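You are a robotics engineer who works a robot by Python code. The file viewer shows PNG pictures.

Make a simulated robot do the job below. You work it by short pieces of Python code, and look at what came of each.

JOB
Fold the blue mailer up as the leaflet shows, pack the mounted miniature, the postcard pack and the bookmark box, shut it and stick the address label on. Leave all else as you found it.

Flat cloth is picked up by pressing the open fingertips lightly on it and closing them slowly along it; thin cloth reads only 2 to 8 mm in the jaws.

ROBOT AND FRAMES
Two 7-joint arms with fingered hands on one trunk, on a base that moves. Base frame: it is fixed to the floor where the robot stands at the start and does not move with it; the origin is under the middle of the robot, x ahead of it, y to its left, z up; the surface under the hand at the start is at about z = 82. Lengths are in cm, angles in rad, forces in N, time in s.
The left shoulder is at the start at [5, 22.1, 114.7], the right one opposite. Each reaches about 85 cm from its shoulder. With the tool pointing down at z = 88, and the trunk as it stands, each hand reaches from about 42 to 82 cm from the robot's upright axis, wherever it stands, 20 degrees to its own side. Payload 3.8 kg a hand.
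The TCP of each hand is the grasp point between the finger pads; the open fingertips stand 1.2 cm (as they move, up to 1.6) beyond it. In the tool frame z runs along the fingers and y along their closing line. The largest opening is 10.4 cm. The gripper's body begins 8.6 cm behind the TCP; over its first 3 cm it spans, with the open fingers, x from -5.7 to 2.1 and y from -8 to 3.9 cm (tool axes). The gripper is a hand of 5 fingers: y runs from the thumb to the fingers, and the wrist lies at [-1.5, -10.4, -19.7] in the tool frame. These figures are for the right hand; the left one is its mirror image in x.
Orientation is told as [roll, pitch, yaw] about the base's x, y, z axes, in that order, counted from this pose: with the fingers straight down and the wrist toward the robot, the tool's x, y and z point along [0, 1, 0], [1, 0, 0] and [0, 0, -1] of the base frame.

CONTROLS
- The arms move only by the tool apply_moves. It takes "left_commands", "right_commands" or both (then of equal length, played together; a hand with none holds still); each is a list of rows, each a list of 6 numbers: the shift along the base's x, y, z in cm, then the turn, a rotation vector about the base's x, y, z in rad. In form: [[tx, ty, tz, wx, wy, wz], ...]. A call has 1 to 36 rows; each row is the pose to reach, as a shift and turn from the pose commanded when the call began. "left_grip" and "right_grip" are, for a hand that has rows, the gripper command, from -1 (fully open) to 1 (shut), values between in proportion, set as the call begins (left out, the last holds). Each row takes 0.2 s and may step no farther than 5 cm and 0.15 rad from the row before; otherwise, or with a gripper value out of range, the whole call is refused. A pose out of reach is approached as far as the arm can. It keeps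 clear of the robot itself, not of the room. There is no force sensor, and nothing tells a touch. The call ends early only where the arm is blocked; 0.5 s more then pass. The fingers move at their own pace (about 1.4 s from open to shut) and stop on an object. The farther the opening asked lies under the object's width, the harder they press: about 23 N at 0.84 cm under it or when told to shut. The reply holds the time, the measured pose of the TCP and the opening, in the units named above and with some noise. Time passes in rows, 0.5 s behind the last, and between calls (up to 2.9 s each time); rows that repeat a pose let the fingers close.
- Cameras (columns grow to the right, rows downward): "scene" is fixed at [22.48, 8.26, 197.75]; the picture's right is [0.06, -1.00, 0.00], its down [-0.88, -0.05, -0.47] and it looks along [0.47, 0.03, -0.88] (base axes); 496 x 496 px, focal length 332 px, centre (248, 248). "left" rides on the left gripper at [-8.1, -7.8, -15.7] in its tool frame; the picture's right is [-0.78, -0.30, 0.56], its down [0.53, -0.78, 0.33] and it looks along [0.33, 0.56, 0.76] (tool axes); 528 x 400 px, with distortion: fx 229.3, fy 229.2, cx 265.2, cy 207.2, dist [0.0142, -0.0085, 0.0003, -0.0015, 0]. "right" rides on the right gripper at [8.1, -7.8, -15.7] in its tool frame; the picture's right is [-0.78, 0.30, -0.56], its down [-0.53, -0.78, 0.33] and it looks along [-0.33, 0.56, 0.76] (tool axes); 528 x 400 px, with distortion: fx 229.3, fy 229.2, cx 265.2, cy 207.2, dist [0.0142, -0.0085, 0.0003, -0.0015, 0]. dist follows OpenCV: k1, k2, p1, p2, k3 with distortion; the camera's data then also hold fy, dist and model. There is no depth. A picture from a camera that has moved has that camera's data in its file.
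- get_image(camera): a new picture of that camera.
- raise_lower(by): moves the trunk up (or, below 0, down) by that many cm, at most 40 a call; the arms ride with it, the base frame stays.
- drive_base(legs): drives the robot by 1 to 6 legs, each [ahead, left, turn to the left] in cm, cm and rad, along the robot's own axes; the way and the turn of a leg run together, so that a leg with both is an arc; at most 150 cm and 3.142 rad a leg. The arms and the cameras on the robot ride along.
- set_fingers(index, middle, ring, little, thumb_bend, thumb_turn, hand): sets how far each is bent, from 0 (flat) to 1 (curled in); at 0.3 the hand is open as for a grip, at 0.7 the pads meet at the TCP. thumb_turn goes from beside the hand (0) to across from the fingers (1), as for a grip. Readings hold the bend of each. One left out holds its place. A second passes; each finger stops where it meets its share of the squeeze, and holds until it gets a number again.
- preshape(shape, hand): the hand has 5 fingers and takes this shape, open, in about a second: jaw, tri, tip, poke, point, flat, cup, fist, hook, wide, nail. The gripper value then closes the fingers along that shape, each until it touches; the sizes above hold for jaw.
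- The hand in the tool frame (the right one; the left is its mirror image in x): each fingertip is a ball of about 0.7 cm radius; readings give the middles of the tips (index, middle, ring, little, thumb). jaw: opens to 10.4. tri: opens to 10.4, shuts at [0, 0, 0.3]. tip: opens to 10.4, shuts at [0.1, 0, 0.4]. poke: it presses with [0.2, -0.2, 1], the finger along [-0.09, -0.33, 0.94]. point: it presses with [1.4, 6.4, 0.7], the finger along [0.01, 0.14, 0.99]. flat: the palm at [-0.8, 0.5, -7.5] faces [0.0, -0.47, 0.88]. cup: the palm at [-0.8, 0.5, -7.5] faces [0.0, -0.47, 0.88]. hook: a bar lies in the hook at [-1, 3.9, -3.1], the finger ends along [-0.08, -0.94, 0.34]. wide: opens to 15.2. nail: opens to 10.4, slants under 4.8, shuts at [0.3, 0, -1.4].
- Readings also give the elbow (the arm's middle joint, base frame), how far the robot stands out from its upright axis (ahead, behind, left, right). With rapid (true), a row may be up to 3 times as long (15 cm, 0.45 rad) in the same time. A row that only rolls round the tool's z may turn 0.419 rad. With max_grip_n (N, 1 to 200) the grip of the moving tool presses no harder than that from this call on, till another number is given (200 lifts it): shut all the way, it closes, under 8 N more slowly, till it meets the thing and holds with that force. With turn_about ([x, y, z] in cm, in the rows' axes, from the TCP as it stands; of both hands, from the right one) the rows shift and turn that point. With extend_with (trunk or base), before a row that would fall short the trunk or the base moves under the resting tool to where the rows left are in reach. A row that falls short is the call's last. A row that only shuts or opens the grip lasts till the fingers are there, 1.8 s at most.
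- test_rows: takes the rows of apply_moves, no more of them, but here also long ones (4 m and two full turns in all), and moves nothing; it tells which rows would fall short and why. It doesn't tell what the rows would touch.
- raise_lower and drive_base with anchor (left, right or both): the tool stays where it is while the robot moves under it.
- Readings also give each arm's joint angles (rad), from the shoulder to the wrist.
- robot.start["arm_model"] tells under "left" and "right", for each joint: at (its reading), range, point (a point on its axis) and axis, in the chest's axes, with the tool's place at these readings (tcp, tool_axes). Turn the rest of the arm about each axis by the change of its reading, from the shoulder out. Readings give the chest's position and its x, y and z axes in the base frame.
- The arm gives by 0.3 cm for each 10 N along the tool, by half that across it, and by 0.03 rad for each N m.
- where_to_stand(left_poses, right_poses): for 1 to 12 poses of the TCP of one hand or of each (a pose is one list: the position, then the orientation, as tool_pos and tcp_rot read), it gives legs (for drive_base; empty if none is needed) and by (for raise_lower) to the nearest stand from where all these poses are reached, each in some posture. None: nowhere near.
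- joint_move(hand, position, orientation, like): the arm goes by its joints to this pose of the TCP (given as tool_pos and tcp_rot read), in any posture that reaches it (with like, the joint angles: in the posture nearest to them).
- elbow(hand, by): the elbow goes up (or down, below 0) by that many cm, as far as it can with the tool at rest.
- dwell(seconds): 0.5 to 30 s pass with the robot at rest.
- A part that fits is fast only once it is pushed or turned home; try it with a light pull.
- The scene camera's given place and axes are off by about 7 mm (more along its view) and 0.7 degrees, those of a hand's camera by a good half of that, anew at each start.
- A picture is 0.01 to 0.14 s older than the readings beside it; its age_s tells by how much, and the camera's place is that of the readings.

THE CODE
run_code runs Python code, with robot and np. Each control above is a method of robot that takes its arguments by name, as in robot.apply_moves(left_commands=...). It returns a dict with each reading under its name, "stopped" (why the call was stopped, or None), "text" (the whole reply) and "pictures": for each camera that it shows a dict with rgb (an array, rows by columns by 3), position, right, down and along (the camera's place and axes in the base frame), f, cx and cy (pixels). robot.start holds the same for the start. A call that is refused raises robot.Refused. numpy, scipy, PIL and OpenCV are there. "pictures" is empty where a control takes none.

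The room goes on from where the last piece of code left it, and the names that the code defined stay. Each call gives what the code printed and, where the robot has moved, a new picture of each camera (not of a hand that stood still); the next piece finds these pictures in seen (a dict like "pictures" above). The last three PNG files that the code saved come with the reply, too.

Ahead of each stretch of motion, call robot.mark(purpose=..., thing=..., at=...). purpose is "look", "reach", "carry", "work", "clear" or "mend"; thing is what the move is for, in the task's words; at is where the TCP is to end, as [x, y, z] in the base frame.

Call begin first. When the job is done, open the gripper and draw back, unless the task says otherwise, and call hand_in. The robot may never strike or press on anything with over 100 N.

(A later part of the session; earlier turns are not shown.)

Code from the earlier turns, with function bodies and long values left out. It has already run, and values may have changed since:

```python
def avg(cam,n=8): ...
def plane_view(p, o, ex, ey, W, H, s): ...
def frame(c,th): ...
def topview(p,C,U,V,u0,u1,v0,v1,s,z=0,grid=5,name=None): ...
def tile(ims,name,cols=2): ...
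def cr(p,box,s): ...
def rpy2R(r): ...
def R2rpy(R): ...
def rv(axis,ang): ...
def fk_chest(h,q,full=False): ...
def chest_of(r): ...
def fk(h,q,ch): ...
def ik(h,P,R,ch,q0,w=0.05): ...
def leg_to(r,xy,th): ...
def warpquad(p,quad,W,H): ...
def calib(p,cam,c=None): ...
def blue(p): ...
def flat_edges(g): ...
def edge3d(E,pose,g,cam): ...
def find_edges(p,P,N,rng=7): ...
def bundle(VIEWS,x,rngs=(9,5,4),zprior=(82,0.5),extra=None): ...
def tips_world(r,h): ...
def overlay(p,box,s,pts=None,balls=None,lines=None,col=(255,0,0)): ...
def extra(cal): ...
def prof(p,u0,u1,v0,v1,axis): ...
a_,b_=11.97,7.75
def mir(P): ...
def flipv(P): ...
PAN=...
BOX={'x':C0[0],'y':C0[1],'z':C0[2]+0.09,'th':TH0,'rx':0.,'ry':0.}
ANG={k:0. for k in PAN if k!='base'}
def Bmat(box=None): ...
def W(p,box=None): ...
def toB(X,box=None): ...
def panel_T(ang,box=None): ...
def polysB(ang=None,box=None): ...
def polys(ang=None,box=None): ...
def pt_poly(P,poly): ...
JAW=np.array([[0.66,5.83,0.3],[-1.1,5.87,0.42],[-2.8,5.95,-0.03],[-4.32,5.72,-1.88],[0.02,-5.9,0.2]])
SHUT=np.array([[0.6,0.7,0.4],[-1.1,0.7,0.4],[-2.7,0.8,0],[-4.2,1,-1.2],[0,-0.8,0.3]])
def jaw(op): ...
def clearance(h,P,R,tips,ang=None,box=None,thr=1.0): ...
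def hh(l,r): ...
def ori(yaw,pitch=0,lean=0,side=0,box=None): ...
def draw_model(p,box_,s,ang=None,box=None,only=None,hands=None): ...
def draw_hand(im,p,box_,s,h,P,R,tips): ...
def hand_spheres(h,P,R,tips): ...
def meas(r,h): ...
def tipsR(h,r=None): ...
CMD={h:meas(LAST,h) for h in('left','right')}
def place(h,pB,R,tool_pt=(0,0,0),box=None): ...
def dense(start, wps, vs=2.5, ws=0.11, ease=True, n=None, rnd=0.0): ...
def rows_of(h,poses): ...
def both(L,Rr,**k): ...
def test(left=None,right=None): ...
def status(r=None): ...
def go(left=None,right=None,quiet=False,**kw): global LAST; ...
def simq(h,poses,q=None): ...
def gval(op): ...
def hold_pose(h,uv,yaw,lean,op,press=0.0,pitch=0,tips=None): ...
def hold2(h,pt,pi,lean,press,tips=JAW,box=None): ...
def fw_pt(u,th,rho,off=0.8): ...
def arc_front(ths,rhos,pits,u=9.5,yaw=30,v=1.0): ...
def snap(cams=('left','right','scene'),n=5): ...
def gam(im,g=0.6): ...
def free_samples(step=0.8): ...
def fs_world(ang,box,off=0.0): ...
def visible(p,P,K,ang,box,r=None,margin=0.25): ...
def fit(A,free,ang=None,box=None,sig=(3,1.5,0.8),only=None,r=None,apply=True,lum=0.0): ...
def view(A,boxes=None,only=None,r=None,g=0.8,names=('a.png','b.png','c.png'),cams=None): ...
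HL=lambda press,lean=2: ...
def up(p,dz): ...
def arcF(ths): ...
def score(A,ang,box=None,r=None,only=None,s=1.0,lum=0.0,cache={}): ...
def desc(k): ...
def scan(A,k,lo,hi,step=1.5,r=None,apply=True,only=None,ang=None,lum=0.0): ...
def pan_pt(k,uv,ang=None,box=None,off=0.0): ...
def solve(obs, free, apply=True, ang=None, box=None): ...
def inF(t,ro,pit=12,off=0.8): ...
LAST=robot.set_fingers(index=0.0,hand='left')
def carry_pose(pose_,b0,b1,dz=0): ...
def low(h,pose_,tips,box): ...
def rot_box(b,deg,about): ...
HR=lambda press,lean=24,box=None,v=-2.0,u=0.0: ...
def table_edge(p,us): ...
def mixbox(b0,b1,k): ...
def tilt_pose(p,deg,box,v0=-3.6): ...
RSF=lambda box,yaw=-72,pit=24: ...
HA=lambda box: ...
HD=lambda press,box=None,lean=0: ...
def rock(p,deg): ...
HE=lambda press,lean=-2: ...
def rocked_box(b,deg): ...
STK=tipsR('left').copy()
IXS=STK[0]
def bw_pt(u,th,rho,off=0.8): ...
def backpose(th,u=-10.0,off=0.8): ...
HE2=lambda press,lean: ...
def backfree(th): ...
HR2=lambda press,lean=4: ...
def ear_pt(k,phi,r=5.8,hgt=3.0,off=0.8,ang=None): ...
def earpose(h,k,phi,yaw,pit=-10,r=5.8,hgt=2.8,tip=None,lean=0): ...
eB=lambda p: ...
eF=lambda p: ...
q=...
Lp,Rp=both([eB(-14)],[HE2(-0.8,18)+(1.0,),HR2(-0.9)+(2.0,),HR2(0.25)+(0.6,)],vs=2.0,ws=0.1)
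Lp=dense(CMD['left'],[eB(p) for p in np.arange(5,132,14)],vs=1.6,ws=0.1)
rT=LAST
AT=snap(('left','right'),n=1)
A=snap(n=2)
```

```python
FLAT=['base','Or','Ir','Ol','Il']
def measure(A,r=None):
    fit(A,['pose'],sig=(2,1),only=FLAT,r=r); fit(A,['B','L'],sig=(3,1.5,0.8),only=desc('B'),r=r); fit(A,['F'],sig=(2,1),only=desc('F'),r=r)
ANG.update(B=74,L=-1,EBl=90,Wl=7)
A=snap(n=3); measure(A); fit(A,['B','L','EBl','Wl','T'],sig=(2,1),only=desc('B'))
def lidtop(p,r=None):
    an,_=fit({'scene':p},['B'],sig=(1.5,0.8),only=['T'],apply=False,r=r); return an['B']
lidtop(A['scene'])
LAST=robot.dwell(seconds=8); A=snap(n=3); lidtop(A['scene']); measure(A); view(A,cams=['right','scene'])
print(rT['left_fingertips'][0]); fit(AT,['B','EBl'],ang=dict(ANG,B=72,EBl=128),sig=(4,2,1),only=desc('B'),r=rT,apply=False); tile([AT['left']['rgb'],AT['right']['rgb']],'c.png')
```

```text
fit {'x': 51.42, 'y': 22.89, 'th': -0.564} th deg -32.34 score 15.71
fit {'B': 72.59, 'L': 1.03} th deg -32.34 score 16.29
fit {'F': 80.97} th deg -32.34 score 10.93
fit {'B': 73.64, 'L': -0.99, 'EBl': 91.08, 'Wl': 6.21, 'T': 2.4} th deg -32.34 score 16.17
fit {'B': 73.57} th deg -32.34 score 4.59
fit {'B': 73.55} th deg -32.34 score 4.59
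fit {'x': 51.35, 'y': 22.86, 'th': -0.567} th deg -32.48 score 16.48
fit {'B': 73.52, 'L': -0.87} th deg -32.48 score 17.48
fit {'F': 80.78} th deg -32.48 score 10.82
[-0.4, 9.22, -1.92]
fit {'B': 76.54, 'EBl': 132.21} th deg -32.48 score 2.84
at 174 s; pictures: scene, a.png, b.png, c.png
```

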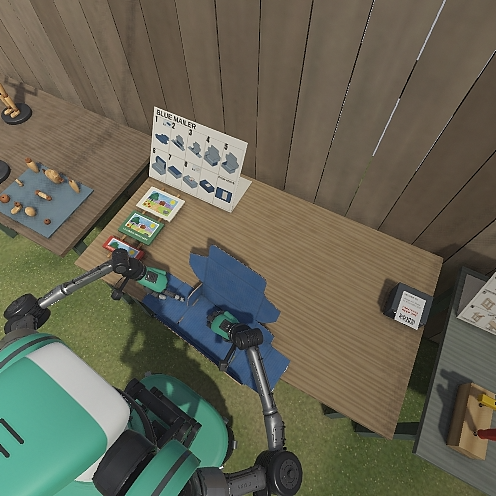

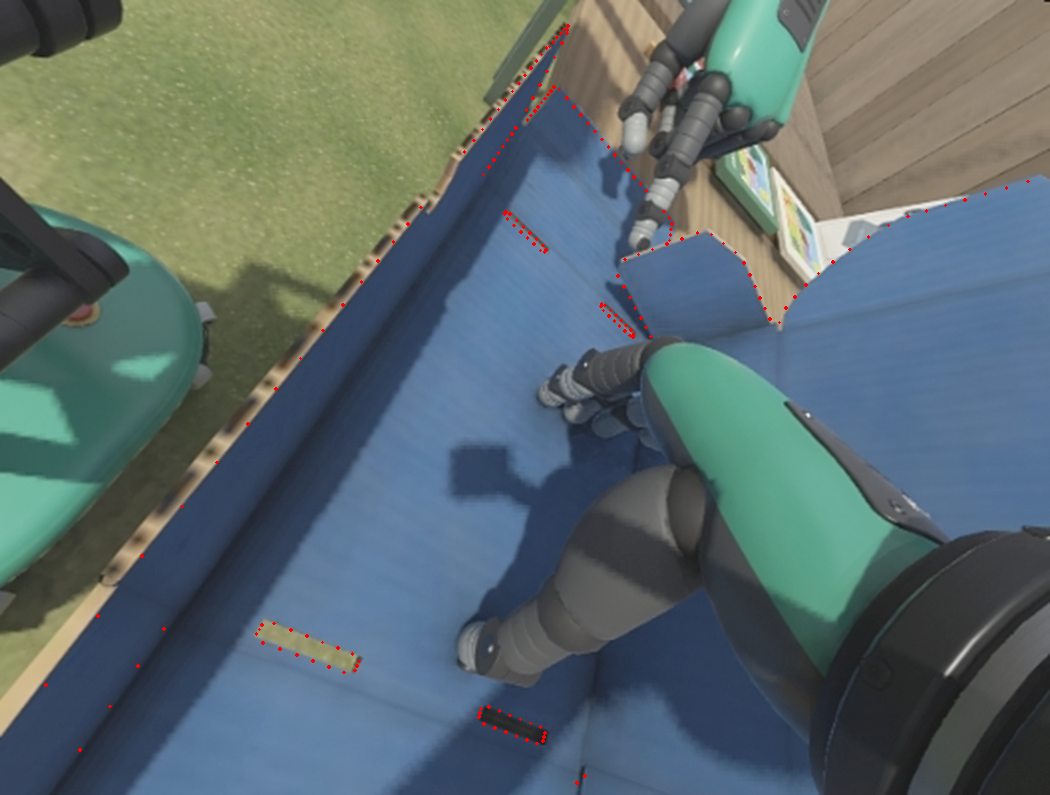

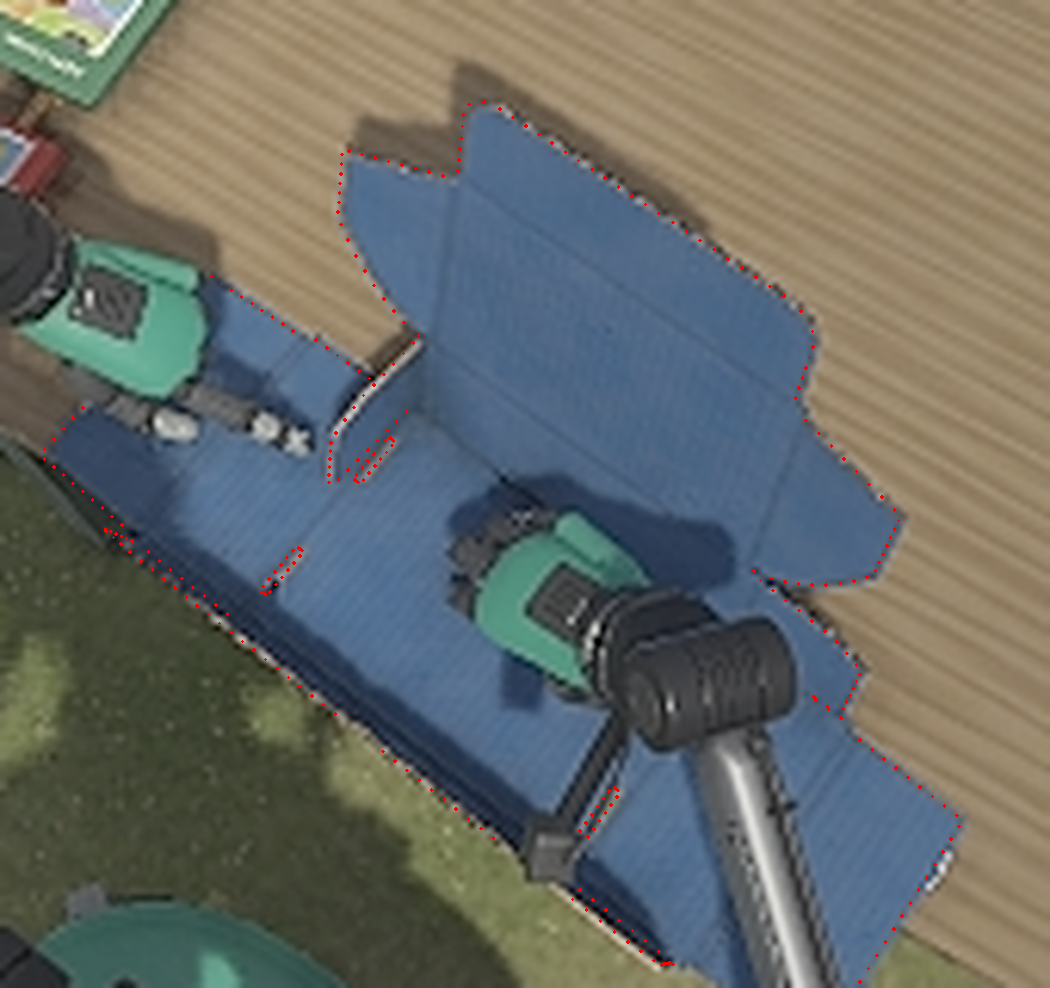

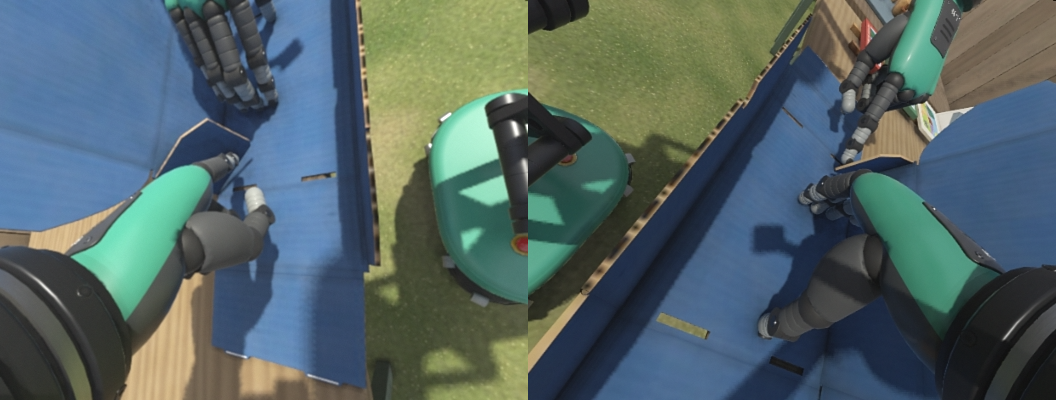

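```python
eF=lambda p: earpose('left','EFl',p,np.interp(p,[0,90,130],[-72,-80,-88]),hgt=2.6,ang=dict(ANG,F=np.interp(p,[0,60,130],[83,85,78])))
wps=[place('left',(-20.8,-4.5,4.2),ori(-68,-10),IXS),place('left',(-21.2,-9.6,3.6),ori(-70,-10),IXS),eF(-13)]
Lp=dense(CMD['left'],wps,vs=2.2)
print([clearance('left',*p,STK,thr=0.5) for p in Lp]); 
robot.mark(purpose='reach',thing='front left ear of the blue mailer',at=[float(v) for v in Lp[-1][0]])
r=go(left=Lp,quiet=True)
Lp=dense(CMD['left'],[eF(p) for p in np.linspace(5,128,10)],vs=1.6,ws=0.1)
robot.mark(purpose='work',thing='front left ear of the blue mailer',at=[float(v) for v in Lp[-1][0]])
r=go(left=Lp); rT=LAST; AT=snap(('left','right'),n=1)
r=go(left=dense(CMD['left'],[eF(p) for p in (110,92)]+[place('left',(-15.0,-2.4,3.9),ori(-80,-10),IXS)],vs=1.8),quiet=True)
A=snap(n=2); ANG['EFl']=88
fit(A,['F','EFl'],sig=(4,2,1),only=desc('F')); fit(AT,['F','EFl'],ang=dict(ANG,F=76,EFl=127),sig=(4,2,1),only=desc('F'),r=rT,apply=False); measure(A); view(A)
```

```text
Traceback (most recent call last):
  File "code60", line 3, in <module>
    wps=[place('left',(-20.8,-4.5,4.2),ori(-68,-10),IXS),place('left',(-21.2,-9.6,3.6),ori(-70,-10),IXS),eF(-13)]
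                                                                                                         ~~^^^^^
  File "code60", line 2, in <lambda>
    eF=lambda p: earpose('left','EFl',p,np.interp(p,[0,90,130],[-72,-80,-88]),hgt=2.6,ang=dict(ANG,F=np.interp(p,[0,60,130],[83,85,78])))
                 ~~~~~~~^^^^^^^^^^^^^^^^^^^^^^^^^^^^^^^^^^^^^^^^^^^^^^^^^^^^^^^^^^^^^^^^^^^^^^^^^^^^^^^^^^^^^^^^^^^^^^^^^^^^^^^^^^^^^^^^^
TypeError: earpose() got an unexpected keyword argument 'ang'
at 174 s; pictures: none, as the robot has not moved
```

```python
def earpose(h,k,phi,yaw,pit=-10,r=5.8,hgt=2.8,tip=None,lean=0,ang=None): return place(h,ear_pt(k,phi,r,hgt,ang=ang),ori(yaw,pit,lean),IXS if tip is None else tip)
wps=[place('left',(-20.8,-4.5,4.2),ori(-68,-10),IXS),place('left',(-21.2,-9.6,3.6),ori(-70,-10),IXS),eF(-13)]
Lp=dense(CMD['left'],wps,vs=2.2)
cl=[clearance('left',*p,STK,thr=0.3) for p in Lp]; print(cl); assert not any(cl)
robot.mark(purpose='reach',thing='front left ear of the blue mailer',at=[float(v) for v in Lp[-1][0]])
r=go(left=Lp,quiet=True)
Lp=dense(CMD['left'],[eF(p) for p in np.linspace(5,128,10)],vs=1.6,ws=0.1)
robot.mark(purpose='work',thing='front left ear of the blue mailer',at=[float(v) for v in Lp[-1][0]])
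r=go(left=Lp); rT=LAST; AT=snap(('left','right'),n=1)
r=go(left=dense(CMD['left'],[eF(p) for p in (110,92)]+[place('left',(-15.0,-2.4,3.9),ori(-80,-10),IXS)],vs=1.8),quiet=True)
A=snap(n=2); ANG['EFl']=88
fit(A,['F','EFl'],sig=(4,2,1),only=desc('F')); fit(AT,['F','EFl'],ang=dict(ANG,F=76,EFl=127),sig=(4,2,1),only=desc('F'),r=rT,apply=False); measure(A); view(A)
```

```text
[{}, {}, {}, {}, {}, {}, {}, {}, {}, {}]
NOTE ["left joints allow a turn about the tool's z of: [3.142, -0.349]"]
NOTE ["left joints allow a turn about the tool's z of: [2.793, -2.618]"]
left tcpB [-18.91  -2.63   2.91] err [-0.17 -0.02  0.13] [ 0.002 -0.     0.006] w 4.67 fingers q [0.571, 0.819, -0.473, 2.021, 1.323, -1.585, -0.791] elb [-43. -28.  15.]
   tipsB [[-9.47, -3.15, 3.27], [-18.63, -1.64, 8.84], [-18.93, -0.16, 9.17], [-18.94, 1.06, 9.7], [-15.39, -4.24, 5.06]]
   tips [[-0.97, 9.2, -1.99], [0.98, -0.7, -5.9], [2.48, -0.98, -6.18], [3.7, -1.03, -6.71], [-1.78, 3.02, -2.72]] [0.04, 1.0, 1.0, 1.0, 0.99, 0.87]
right tcpB [4.05 1.04 1.34] err [-0.04  0.11  0.53] [0.005 0.009 0.   ] w 9.05 jaw q [0.866, 0.745, -0.92, 1.901, 1.372, -1.178, -0.709] elb [ 39. -20.  17.]
   tipsB [[-1.81, 0.45, 1.03], [-1.87, 2.17, 1.17], [-1.94, 3.87, 1.69], [-1.45, 5.27, 3.56], [9.74, 1.0, 1.16]]
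   tips [[0.65, 5.85, 0.38], [-1.08, 5.92, 0.37], [-2.81, 6.01, -0.02], [-4.35, 5.57, -1.79], [0.02, -5.69, 0.06]] [0.31, 0.3, 0.3, 0.31, 0.38, 0.97]
t 179.4 stopped None chest [16.15, 45.88, 115.37]
NOTE ["left joints allow a turn about the tool's z of: [2.618, -2.793]"]
fit {'F': 78.87, 'EFl': 87.53} th deg -32.48 score 9.88
fit {'F': 79.21, 'EFl': 133.92} th deg -32.48 score 5.75
fit {'x': 51.36, 'y': 22.81, 'th': -0.566} th deg -32.44 score 15.62
fit {'B': 73.55, 'L': -0.85} th deg -32.44 score 17.3
fit {'F': 78.53} th deg -32.44 score 9.78
at 183 s; pictures: scene, left, a.png, b.png, c.png
```

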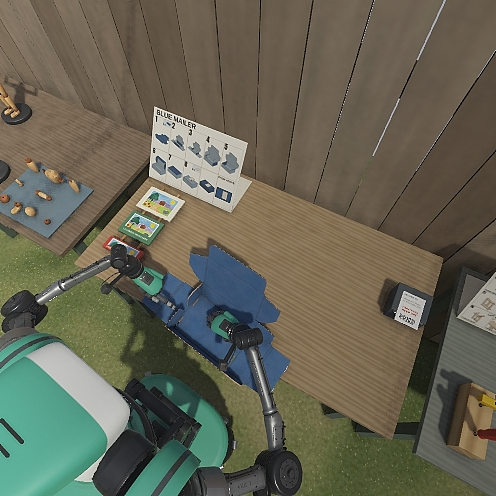

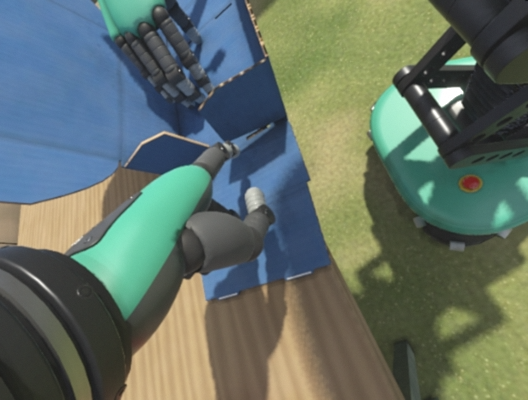

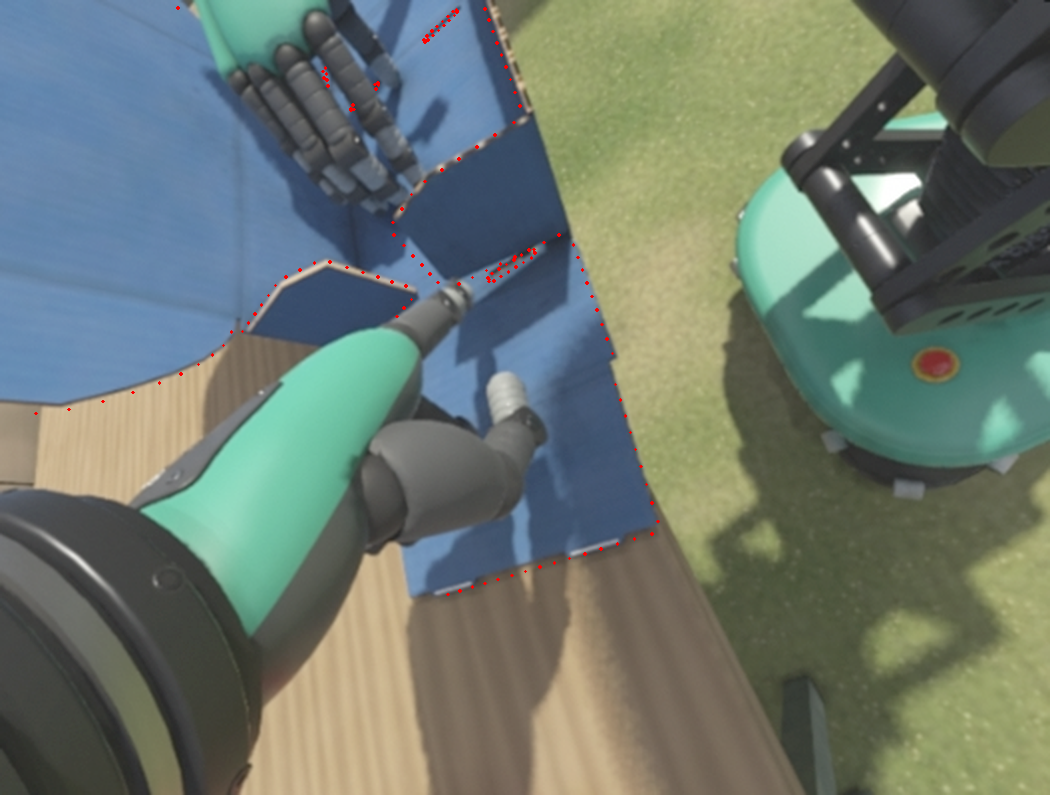

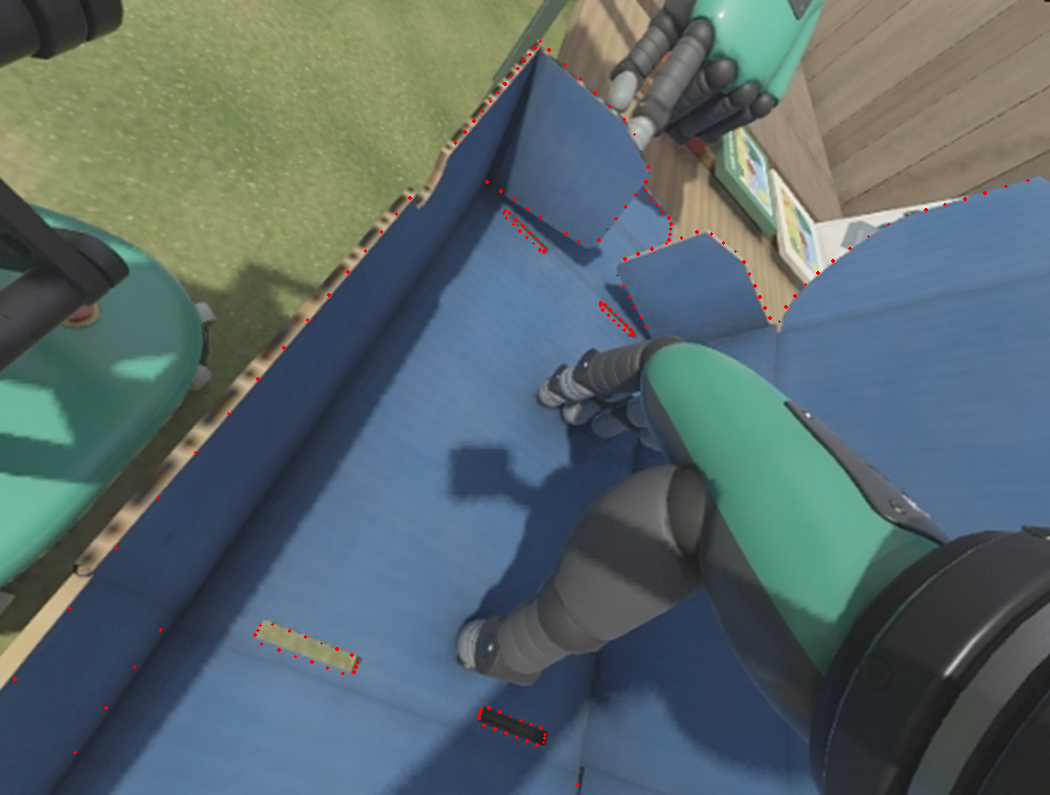

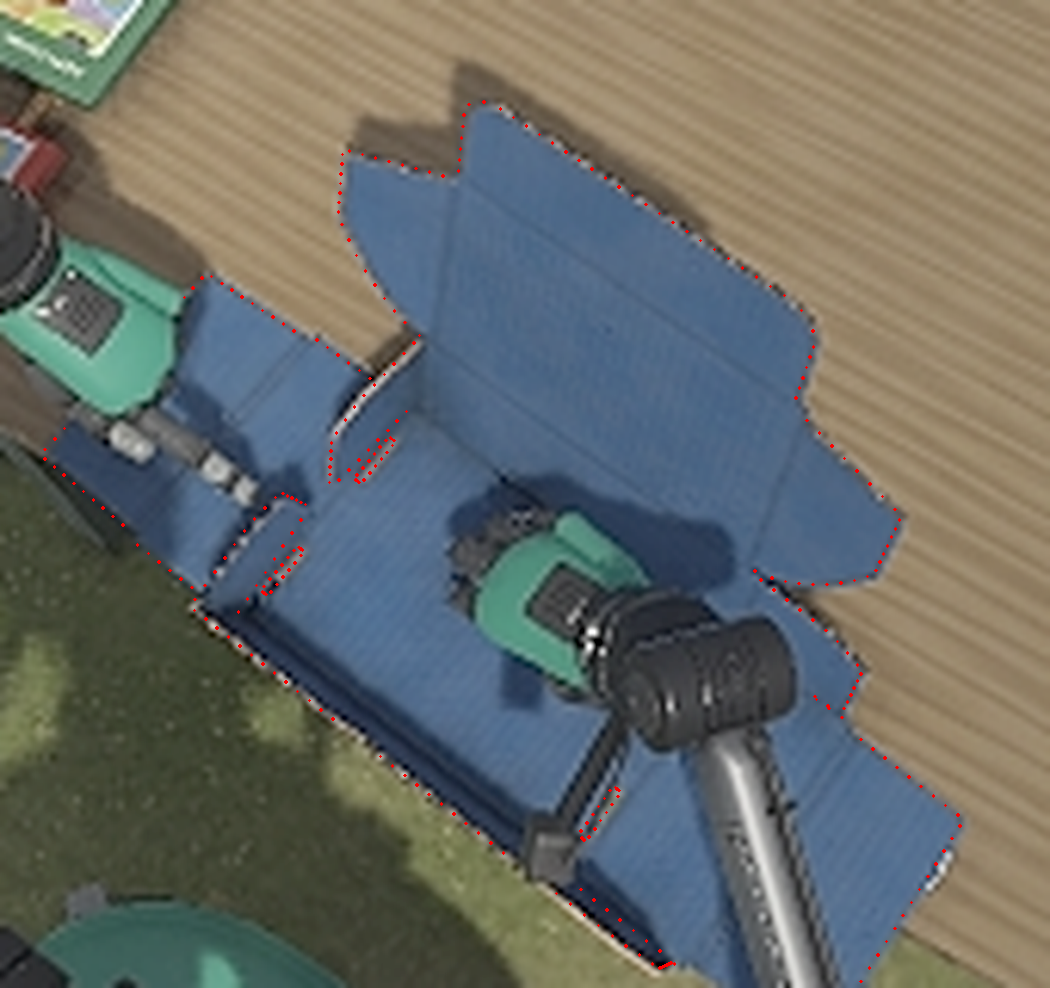

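```python
import inspect
A=snap(['scene','left','right'],3)
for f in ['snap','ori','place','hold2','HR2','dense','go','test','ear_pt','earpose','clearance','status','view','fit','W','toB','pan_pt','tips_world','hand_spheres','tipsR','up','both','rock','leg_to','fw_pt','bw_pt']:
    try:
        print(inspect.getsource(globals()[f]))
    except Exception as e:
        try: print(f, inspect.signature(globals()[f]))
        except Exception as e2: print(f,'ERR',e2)
print(BOX,ANG)
print(PAN.keys())
view(A)
```

```text
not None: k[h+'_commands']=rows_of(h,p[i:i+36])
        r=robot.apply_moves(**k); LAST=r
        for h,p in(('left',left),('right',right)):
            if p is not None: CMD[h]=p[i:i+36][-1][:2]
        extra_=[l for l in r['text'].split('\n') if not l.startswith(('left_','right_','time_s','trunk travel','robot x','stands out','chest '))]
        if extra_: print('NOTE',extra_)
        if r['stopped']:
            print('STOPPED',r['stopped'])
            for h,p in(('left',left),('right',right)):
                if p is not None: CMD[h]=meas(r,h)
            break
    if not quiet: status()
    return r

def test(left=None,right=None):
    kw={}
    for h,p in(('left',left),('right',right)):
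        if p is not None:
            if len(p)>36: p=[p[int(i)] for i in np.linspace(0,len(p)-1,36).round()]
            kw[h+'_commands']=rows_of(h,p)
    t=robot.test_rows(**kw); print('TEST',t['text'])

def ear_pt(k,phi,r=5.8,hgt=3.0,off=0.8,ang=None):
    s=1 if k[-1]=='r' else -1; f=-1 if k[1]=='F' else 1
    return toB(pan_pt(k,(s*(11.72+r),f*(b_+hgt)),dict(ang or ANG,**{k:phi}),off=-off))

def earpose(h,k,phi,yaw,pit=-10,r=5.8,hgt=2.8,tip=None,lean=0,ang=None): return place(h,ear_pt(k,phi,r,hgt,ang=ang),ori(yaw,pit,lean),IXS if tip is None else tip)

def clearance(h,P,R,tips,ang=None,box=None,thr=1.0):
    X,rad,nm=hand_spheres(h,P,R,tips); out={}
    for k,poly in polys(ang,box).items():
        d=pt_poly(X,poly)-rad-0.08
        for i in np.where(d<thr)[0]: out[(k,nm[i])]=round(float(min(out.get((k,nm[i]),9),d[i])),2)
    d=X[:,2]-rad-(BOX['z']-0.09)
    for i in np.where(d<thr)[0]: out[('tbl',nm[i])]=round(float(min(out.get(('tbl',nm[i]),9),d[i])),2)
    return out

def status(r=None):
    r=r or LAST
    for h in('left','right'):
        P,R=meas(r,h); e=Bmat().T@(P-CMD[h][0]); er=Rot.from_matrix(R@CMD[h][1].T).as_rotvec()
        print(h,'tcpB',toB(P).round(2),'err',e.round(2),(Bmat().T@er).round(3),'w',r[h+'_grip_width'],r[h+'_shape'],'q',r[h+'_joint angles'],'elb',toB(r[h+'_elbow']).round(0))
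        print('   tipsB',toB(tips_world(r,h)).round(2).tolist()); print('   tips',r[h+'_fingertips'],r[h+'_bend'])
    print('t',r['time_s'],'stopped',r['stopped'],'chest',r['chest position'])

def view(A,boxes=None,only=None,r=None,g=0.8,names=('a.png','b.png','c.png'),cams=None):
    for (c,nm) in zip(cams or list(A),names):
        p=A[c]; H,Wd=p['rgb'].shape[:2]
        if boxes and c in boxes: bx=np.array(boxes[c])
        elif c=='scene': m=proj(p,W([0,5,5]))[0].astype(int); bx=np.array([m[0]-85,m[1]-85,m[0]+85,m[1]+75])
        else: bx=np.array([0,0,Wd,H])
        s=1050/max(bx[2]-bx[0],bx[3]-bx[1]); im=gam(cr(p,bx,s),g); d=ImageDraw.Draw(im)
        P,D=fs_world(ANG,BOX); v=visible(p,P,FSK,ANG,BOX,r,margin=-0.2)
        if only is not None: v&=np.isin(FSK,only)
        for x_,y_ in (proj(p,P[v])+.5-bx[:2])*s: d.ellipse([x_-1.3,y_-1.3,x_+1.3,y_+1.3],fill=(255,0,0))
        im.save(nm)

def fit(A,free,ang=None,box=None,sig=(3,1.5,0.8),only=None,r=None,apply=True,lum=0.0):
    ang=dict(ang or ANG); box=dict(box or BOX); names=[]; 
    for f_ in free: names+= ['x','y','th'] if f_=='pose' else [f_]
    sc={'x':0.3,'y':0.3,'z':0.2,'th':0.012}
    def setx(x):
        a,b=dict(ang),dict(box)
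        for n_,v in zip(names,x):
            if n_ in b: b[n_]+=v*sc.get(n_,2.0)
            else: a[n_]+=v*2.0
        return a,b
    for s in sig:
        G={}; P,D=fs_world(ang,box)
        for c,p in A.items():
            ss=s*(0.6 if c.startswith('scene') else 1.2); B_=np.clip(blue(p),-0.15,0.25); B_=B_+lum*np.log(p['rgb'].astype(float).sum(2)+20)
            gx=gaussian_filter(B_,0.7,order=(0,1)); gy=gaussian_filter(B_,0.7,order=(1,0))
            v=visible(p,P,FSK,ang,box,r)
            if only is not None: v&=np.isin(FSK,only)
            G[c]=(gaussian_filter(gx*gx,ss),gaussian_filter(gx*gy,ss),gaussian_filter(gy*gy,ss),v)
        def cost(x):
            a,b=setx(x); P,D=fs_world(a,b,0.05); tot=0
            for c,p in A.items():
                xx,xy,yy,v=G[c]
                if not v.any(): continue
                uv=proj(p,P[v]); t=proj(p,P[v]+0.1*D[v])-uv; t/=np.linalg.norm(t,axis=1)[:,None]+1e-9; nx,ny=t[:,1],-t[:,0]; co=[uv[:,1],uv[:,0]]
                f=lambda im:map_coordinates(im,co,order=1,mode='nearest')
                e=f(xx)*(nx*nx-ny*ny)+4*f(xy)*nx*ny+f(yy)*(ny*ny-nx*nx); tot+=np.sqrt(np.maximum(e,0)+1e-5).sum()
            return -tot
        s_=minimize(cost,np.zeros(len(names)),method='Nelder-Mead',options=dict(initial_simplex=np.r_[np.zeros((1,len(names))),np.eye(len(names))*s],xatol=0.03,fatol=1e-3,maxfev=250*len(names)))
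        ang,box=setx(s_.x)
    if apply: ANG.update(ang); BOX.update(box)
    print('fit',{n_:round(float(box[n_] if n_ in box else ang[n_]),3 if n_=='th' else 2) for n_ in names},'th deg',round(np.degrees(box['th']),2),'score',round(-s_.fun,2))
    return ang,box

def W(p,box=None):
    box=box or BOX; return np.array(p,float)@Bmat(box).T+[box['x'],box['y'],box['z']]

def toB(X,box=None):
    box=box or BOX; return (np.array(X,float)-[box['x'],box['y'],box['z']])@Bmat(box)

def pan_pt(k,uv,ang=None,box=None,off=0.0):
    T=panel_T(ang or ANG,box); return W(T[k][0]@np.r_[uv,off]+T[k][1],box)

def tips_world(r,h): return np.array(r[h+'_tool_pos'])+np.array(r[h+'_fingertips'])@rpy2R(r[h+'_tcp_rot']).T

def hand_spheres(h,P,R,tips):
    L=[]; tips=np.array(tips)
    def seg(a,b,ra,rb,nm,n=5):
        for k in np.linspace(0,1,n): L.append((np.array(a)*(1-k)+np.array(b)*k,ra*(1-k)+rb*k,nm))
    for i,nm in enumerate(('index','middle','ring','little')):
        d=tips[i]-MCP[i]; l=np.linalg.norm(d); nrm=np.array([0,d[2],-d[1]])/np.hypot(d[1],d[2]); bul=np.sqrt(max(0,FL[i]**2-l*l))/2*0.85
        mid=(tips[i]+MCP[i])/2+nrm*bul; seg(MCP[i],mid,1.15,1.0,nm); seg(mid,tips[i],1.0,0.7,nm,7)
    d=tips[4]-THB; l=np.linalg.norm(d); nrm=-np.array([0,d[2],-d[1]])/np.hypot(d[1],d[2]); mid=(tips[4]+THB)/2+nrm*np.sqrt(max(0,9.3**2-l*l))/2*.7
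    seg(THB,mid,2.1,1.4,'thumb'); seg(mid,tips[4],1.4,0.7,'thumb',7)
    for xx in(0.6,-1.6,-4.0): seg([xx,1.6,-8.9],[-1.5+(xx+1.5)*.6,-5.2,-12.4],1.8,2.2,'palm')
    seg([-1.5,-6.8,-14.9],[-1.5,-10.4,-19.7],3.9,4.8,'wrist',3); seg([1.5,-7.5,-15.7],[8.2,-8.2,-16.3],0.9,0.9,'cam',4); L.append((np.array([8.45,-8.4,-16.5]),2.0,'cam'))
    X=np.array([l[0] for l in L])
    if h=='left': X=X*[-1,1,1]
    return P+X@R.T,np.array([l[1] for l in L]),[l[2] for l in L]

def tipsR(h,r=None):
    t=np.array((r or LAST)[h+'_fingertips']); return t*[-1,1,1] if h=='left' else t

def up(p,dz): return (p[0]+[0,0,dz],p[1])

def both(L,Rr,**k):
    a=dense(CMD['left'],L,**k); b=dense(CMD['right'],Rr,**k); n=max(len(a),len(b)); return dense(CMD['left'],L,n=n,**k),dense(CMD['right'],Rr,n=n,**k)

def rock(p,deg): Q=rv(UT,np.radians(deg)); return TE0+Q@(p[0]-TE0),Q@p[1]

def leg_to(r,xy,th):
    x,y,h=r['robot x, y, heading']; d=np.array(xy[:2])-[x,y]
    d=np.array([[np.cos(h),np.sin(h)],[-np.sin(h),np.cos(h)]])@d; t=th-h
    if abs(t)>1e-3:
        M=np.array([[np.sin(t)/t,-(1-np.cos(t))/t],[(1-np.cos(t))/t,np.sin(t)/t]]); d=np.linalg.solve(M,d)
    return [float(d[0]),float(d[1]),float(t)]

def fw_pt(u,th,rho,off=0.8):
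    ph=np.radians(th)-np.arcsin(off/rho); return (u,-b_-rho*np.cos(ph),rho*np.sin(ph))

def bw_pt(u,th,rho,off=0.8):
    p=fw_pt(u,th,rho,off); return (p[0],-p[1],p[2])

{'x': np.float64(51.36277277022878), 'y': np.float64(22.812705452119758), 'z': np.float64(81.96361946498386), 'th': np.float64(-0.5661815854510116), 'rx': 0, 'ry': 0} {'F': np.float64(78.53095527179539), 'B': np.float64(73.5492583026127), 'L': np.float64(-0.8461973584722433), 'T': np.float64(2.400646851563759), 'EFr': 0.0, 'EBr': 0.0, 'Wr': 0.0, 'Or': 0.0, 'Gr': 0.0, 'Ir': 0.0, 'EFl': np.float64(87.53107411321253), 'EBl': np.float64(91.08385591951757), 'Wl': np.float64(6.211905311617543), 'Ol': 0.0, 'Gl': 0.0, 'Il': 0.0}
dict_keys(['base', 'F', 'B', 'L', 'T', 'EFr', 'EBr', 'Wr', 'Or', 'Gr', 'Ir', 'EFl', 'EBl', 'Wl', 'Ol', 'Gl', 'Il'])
at 186 s; pictures: a.png, b.png, c.png
```

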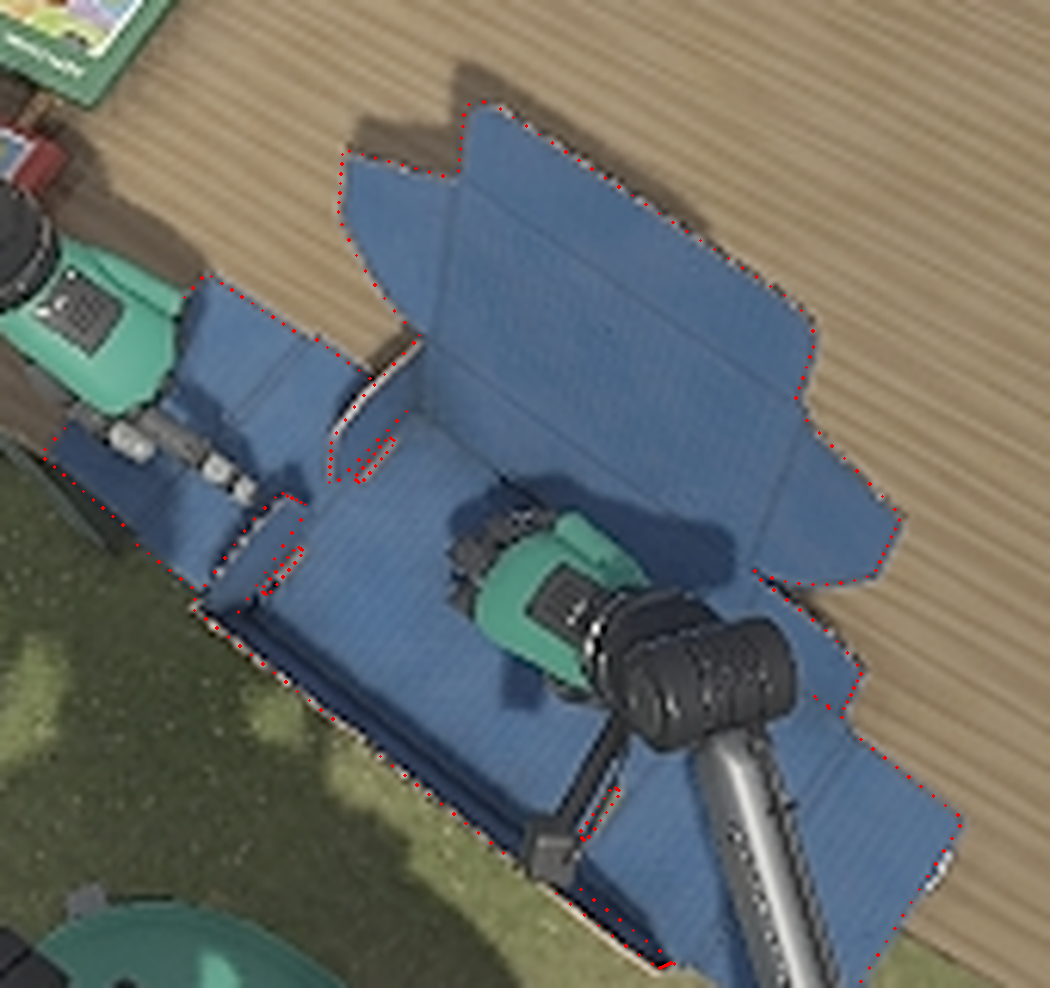

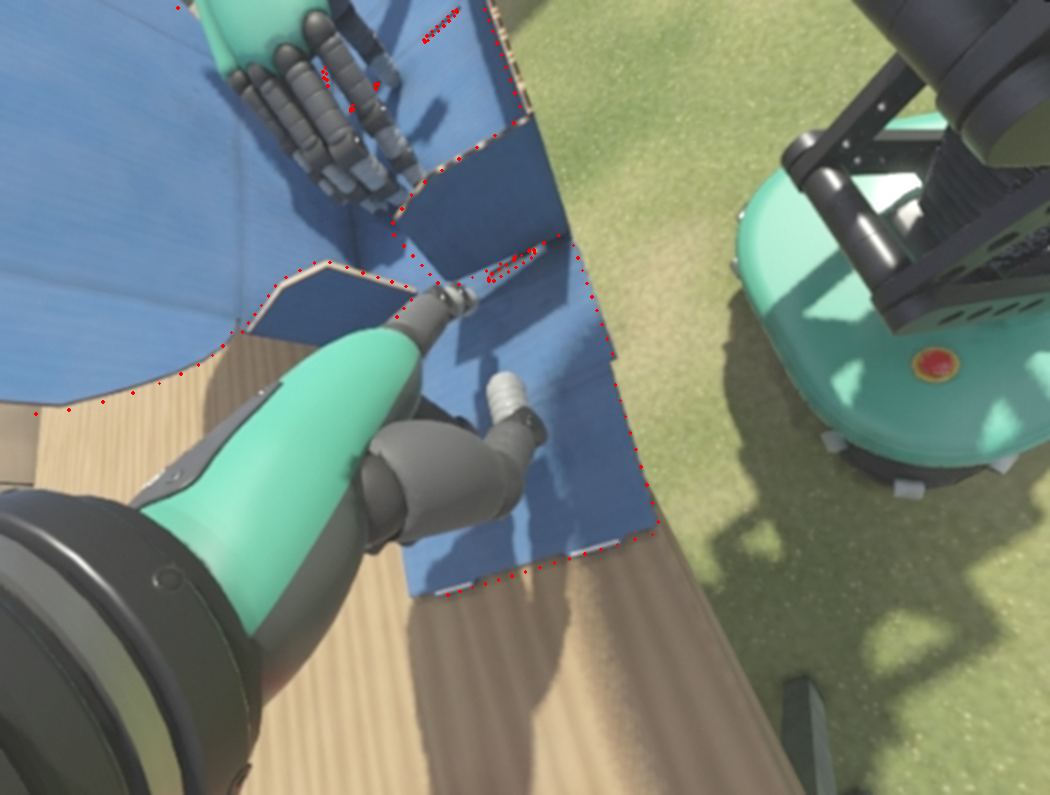

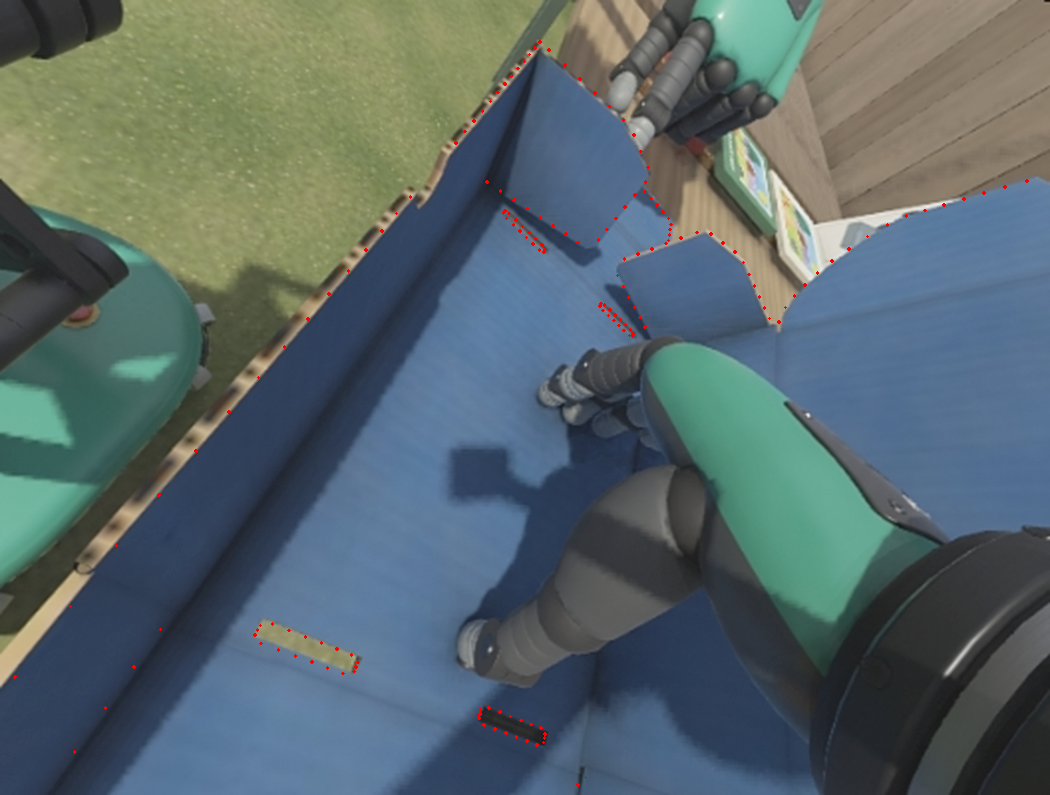

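```python
print(STK,IXS,JAW,SHUT)
status()
```

```text
[[ 1.14  9.63 -2.51]
 [-0.98 -0.7  -5.9 ]
 [-2.48 -0.98 -6.18]
 [-3.7  -1.03 -6.71]
 [ 1.78  3.02 -2.72]] [ 1.14  9.63 -2.51] [[ 0.66  5.83  0.3 ]
 [-1.1   5.87  0.42]
 [-2.8   5.95 -0.03]
 [-4.32  5.72 -1.88]
 [ 0.02 -5.9   0.2 ]] [[ 0.6  0.7  0.4]
 [-1.1  0.7  0.4]
 [-2.7  0.8  0. ]
 [-4.2  1.  -1.2]
 [ 0.  -0.8  0.3]]
left tcpB [-24.98  -3.06   3.14] err [ 0.01 -0.04  0.04] [ 0.002 -0.005  0.   ] w 5.06 fingers q [0.422, 0.976, -0.304, 2.03, 1.412, -1.51, -0.812] elb [-47. -31.  17.]
   tipsB [[-15.01, -2.53, 3.91], [-24.85, -2.05, 9.07], [-25.34, -0.61, 9.4], [-25.51, 0.6, 9.93], [-21.29, -4.22, 5.31]]
   tips [[-1.2, 9.64, -2.43], [0.98, -0.7, -5.9], [2.48, -0.98, -6.18], [3.7, -1.03, -6.71], [-1.78, 3.02, -2.72]] [0.0, 1.0, 1.0, 1.0, 0.99, 0.87]
right tcpB [4.02 0.99 1.34] err [-0.05  0.1   0.53] [0.005 0.009 0.   ] w 9.04 jaw q [0.866, 0.744, -0.92, 1.899, 1.37, -1.178, -0.709] elb [ 39. -21.  17.]
   tipsB [[-1.84, 0.4, 1.03], [-1.9, 2.13, 1.17], [-1.97, 3.82, 1.69], [-1.48, 5.22, 3.56], [9.71, 0.94, 1.16]]
   tips [[0.65, 5.85, 0.38], [-1.08, 5.92, 0.37], [-2.81, 6.01, -0.02], [-4.35, 5.57, -1.79], [0.02, -5.69, 0.06]] [0.31, 0.3, 0.3, 0.31, 0.38, 0.97]
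t 181.5 stopped None chest [16.14, 45.89, 115.37]
at 186 s; pictures: none, as the robot has not moved
```

```python
for k,v in PAN.items(): print(k,v)
from PIL import Image
gam(cr(A['scene'],[0,0,496,496],2.2),0.8).save('a.png')
```

```text
base (None, None, None, [(-12.03, -7.75), (12.03, -7.75), (12.03, 7.75), (-12.03, 7.75)])
F ('base', (0, -7.75), (-1, 0), [(-11.72, -7.75), (11.72, -7.75), (11.72, -15.3), (-11.72, -15.3)])
B ('base', (0, 7.75), (1, 0), [(-11.72, 7.75), (11.72, 7.75), (11.72, 15.2), (-11.72, 15.2)])
L ('B', (0, 15.2), (1, 0), [(-11, 15.2), (11, 15.2), (11, 30.4), (-11, 30.4)])
T ('L', (0, 30.4), (1, 0), [(-10.52, 30.4), (10.52, 30.4), (10.52, 35.7), (10.0, 36.9), (8.8, 37.42), (-8.8, 37.42), (-10.0, 36.9), (-10.52, 35.7)])
EFr ('F', (11.72, 0), (0, -1), [(11.72, -8.1), (18.7, -8.1), (19.14, -8.55), (19.14, -13.5), (16.9, -14.7), (11.72, -15.15)])
EBr ('B', (11.72, 0), (0, -1), [(11.72, 8.1), (18.7, 8.1), (19.14, 8.55), (19.14, 13.5), (16.9, 14.7), (11.72, 15.15)])
Wr ('L', (11, 0), (0, -1), [(11.0, 15.4), (12.3, 15.7), (13.8, 16.7), (15.2, 18.1), (16.5, 19.9), (17.55, 21.9), (17.55, 27.55), (11.0, 29.9)])
Or ('base', (12.03, 0), (0, -1), [(12.03, -7.85), (19.65, -7.85), (19.65, 7.85), (12.03, 7.85)])
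Gr ('Or', (19.65, 0), (0, -1), [(19.65, -7.52), (20.35, -7.52), (20.35, 7.52), (19.65, 7.52)])
Ir ('Gr', (20.35, 0), (0, -1), [(20.35, -7.5), (27.65, -7.22), (27.65, 7.22), (20.35, 7.5)])
EFl ('F', (-11.72, 0), (0, 1), [(-11.72, -8.1), (-18.7, -8.1), (-19.14, -8.55), (-19.14, -13.5), (-16.9, -14.7), (-11.72, -15.15)])
EBl ('B', (-11.72, 0), (0, 1), [(-11.72, 8.1), (-18.7, 8.1), (-19.14, 8.55), (-19.14, 13.5), (-16.9, 14.7), (-11.72, 15.15)])
Wl ('L', (-11, 0), (0, 1), [(-11.0, 15.4), (-12.3, 15.7), (-13.8, 16.7), (-15.2, 18.1), (-16.5, 19.9), (-17.55, 21.9), (-17.55, 27.55), (-11.0, 29.9)])
Ol ('base', (-12.03, 0), (0, 1), [(-12.03, -7.85), (-19.65, -7.85), (-19.65, 7.85), (-12.03, 7.85)])
Gl ('Ol', (-19.65, 0), (0, 1), [(-19.65, -7.52), (-20.35, -7.52), (-20.35, 7.52), (-19.65, 7.52)])
Il ('Gl', (-20.35, 0), (0, 1), [(-20.35, -7.5), (-27.65, -7.22), (-27.65, 7.22), (-20.35, 7.5)])
at 186 s; pictures: a.png
```

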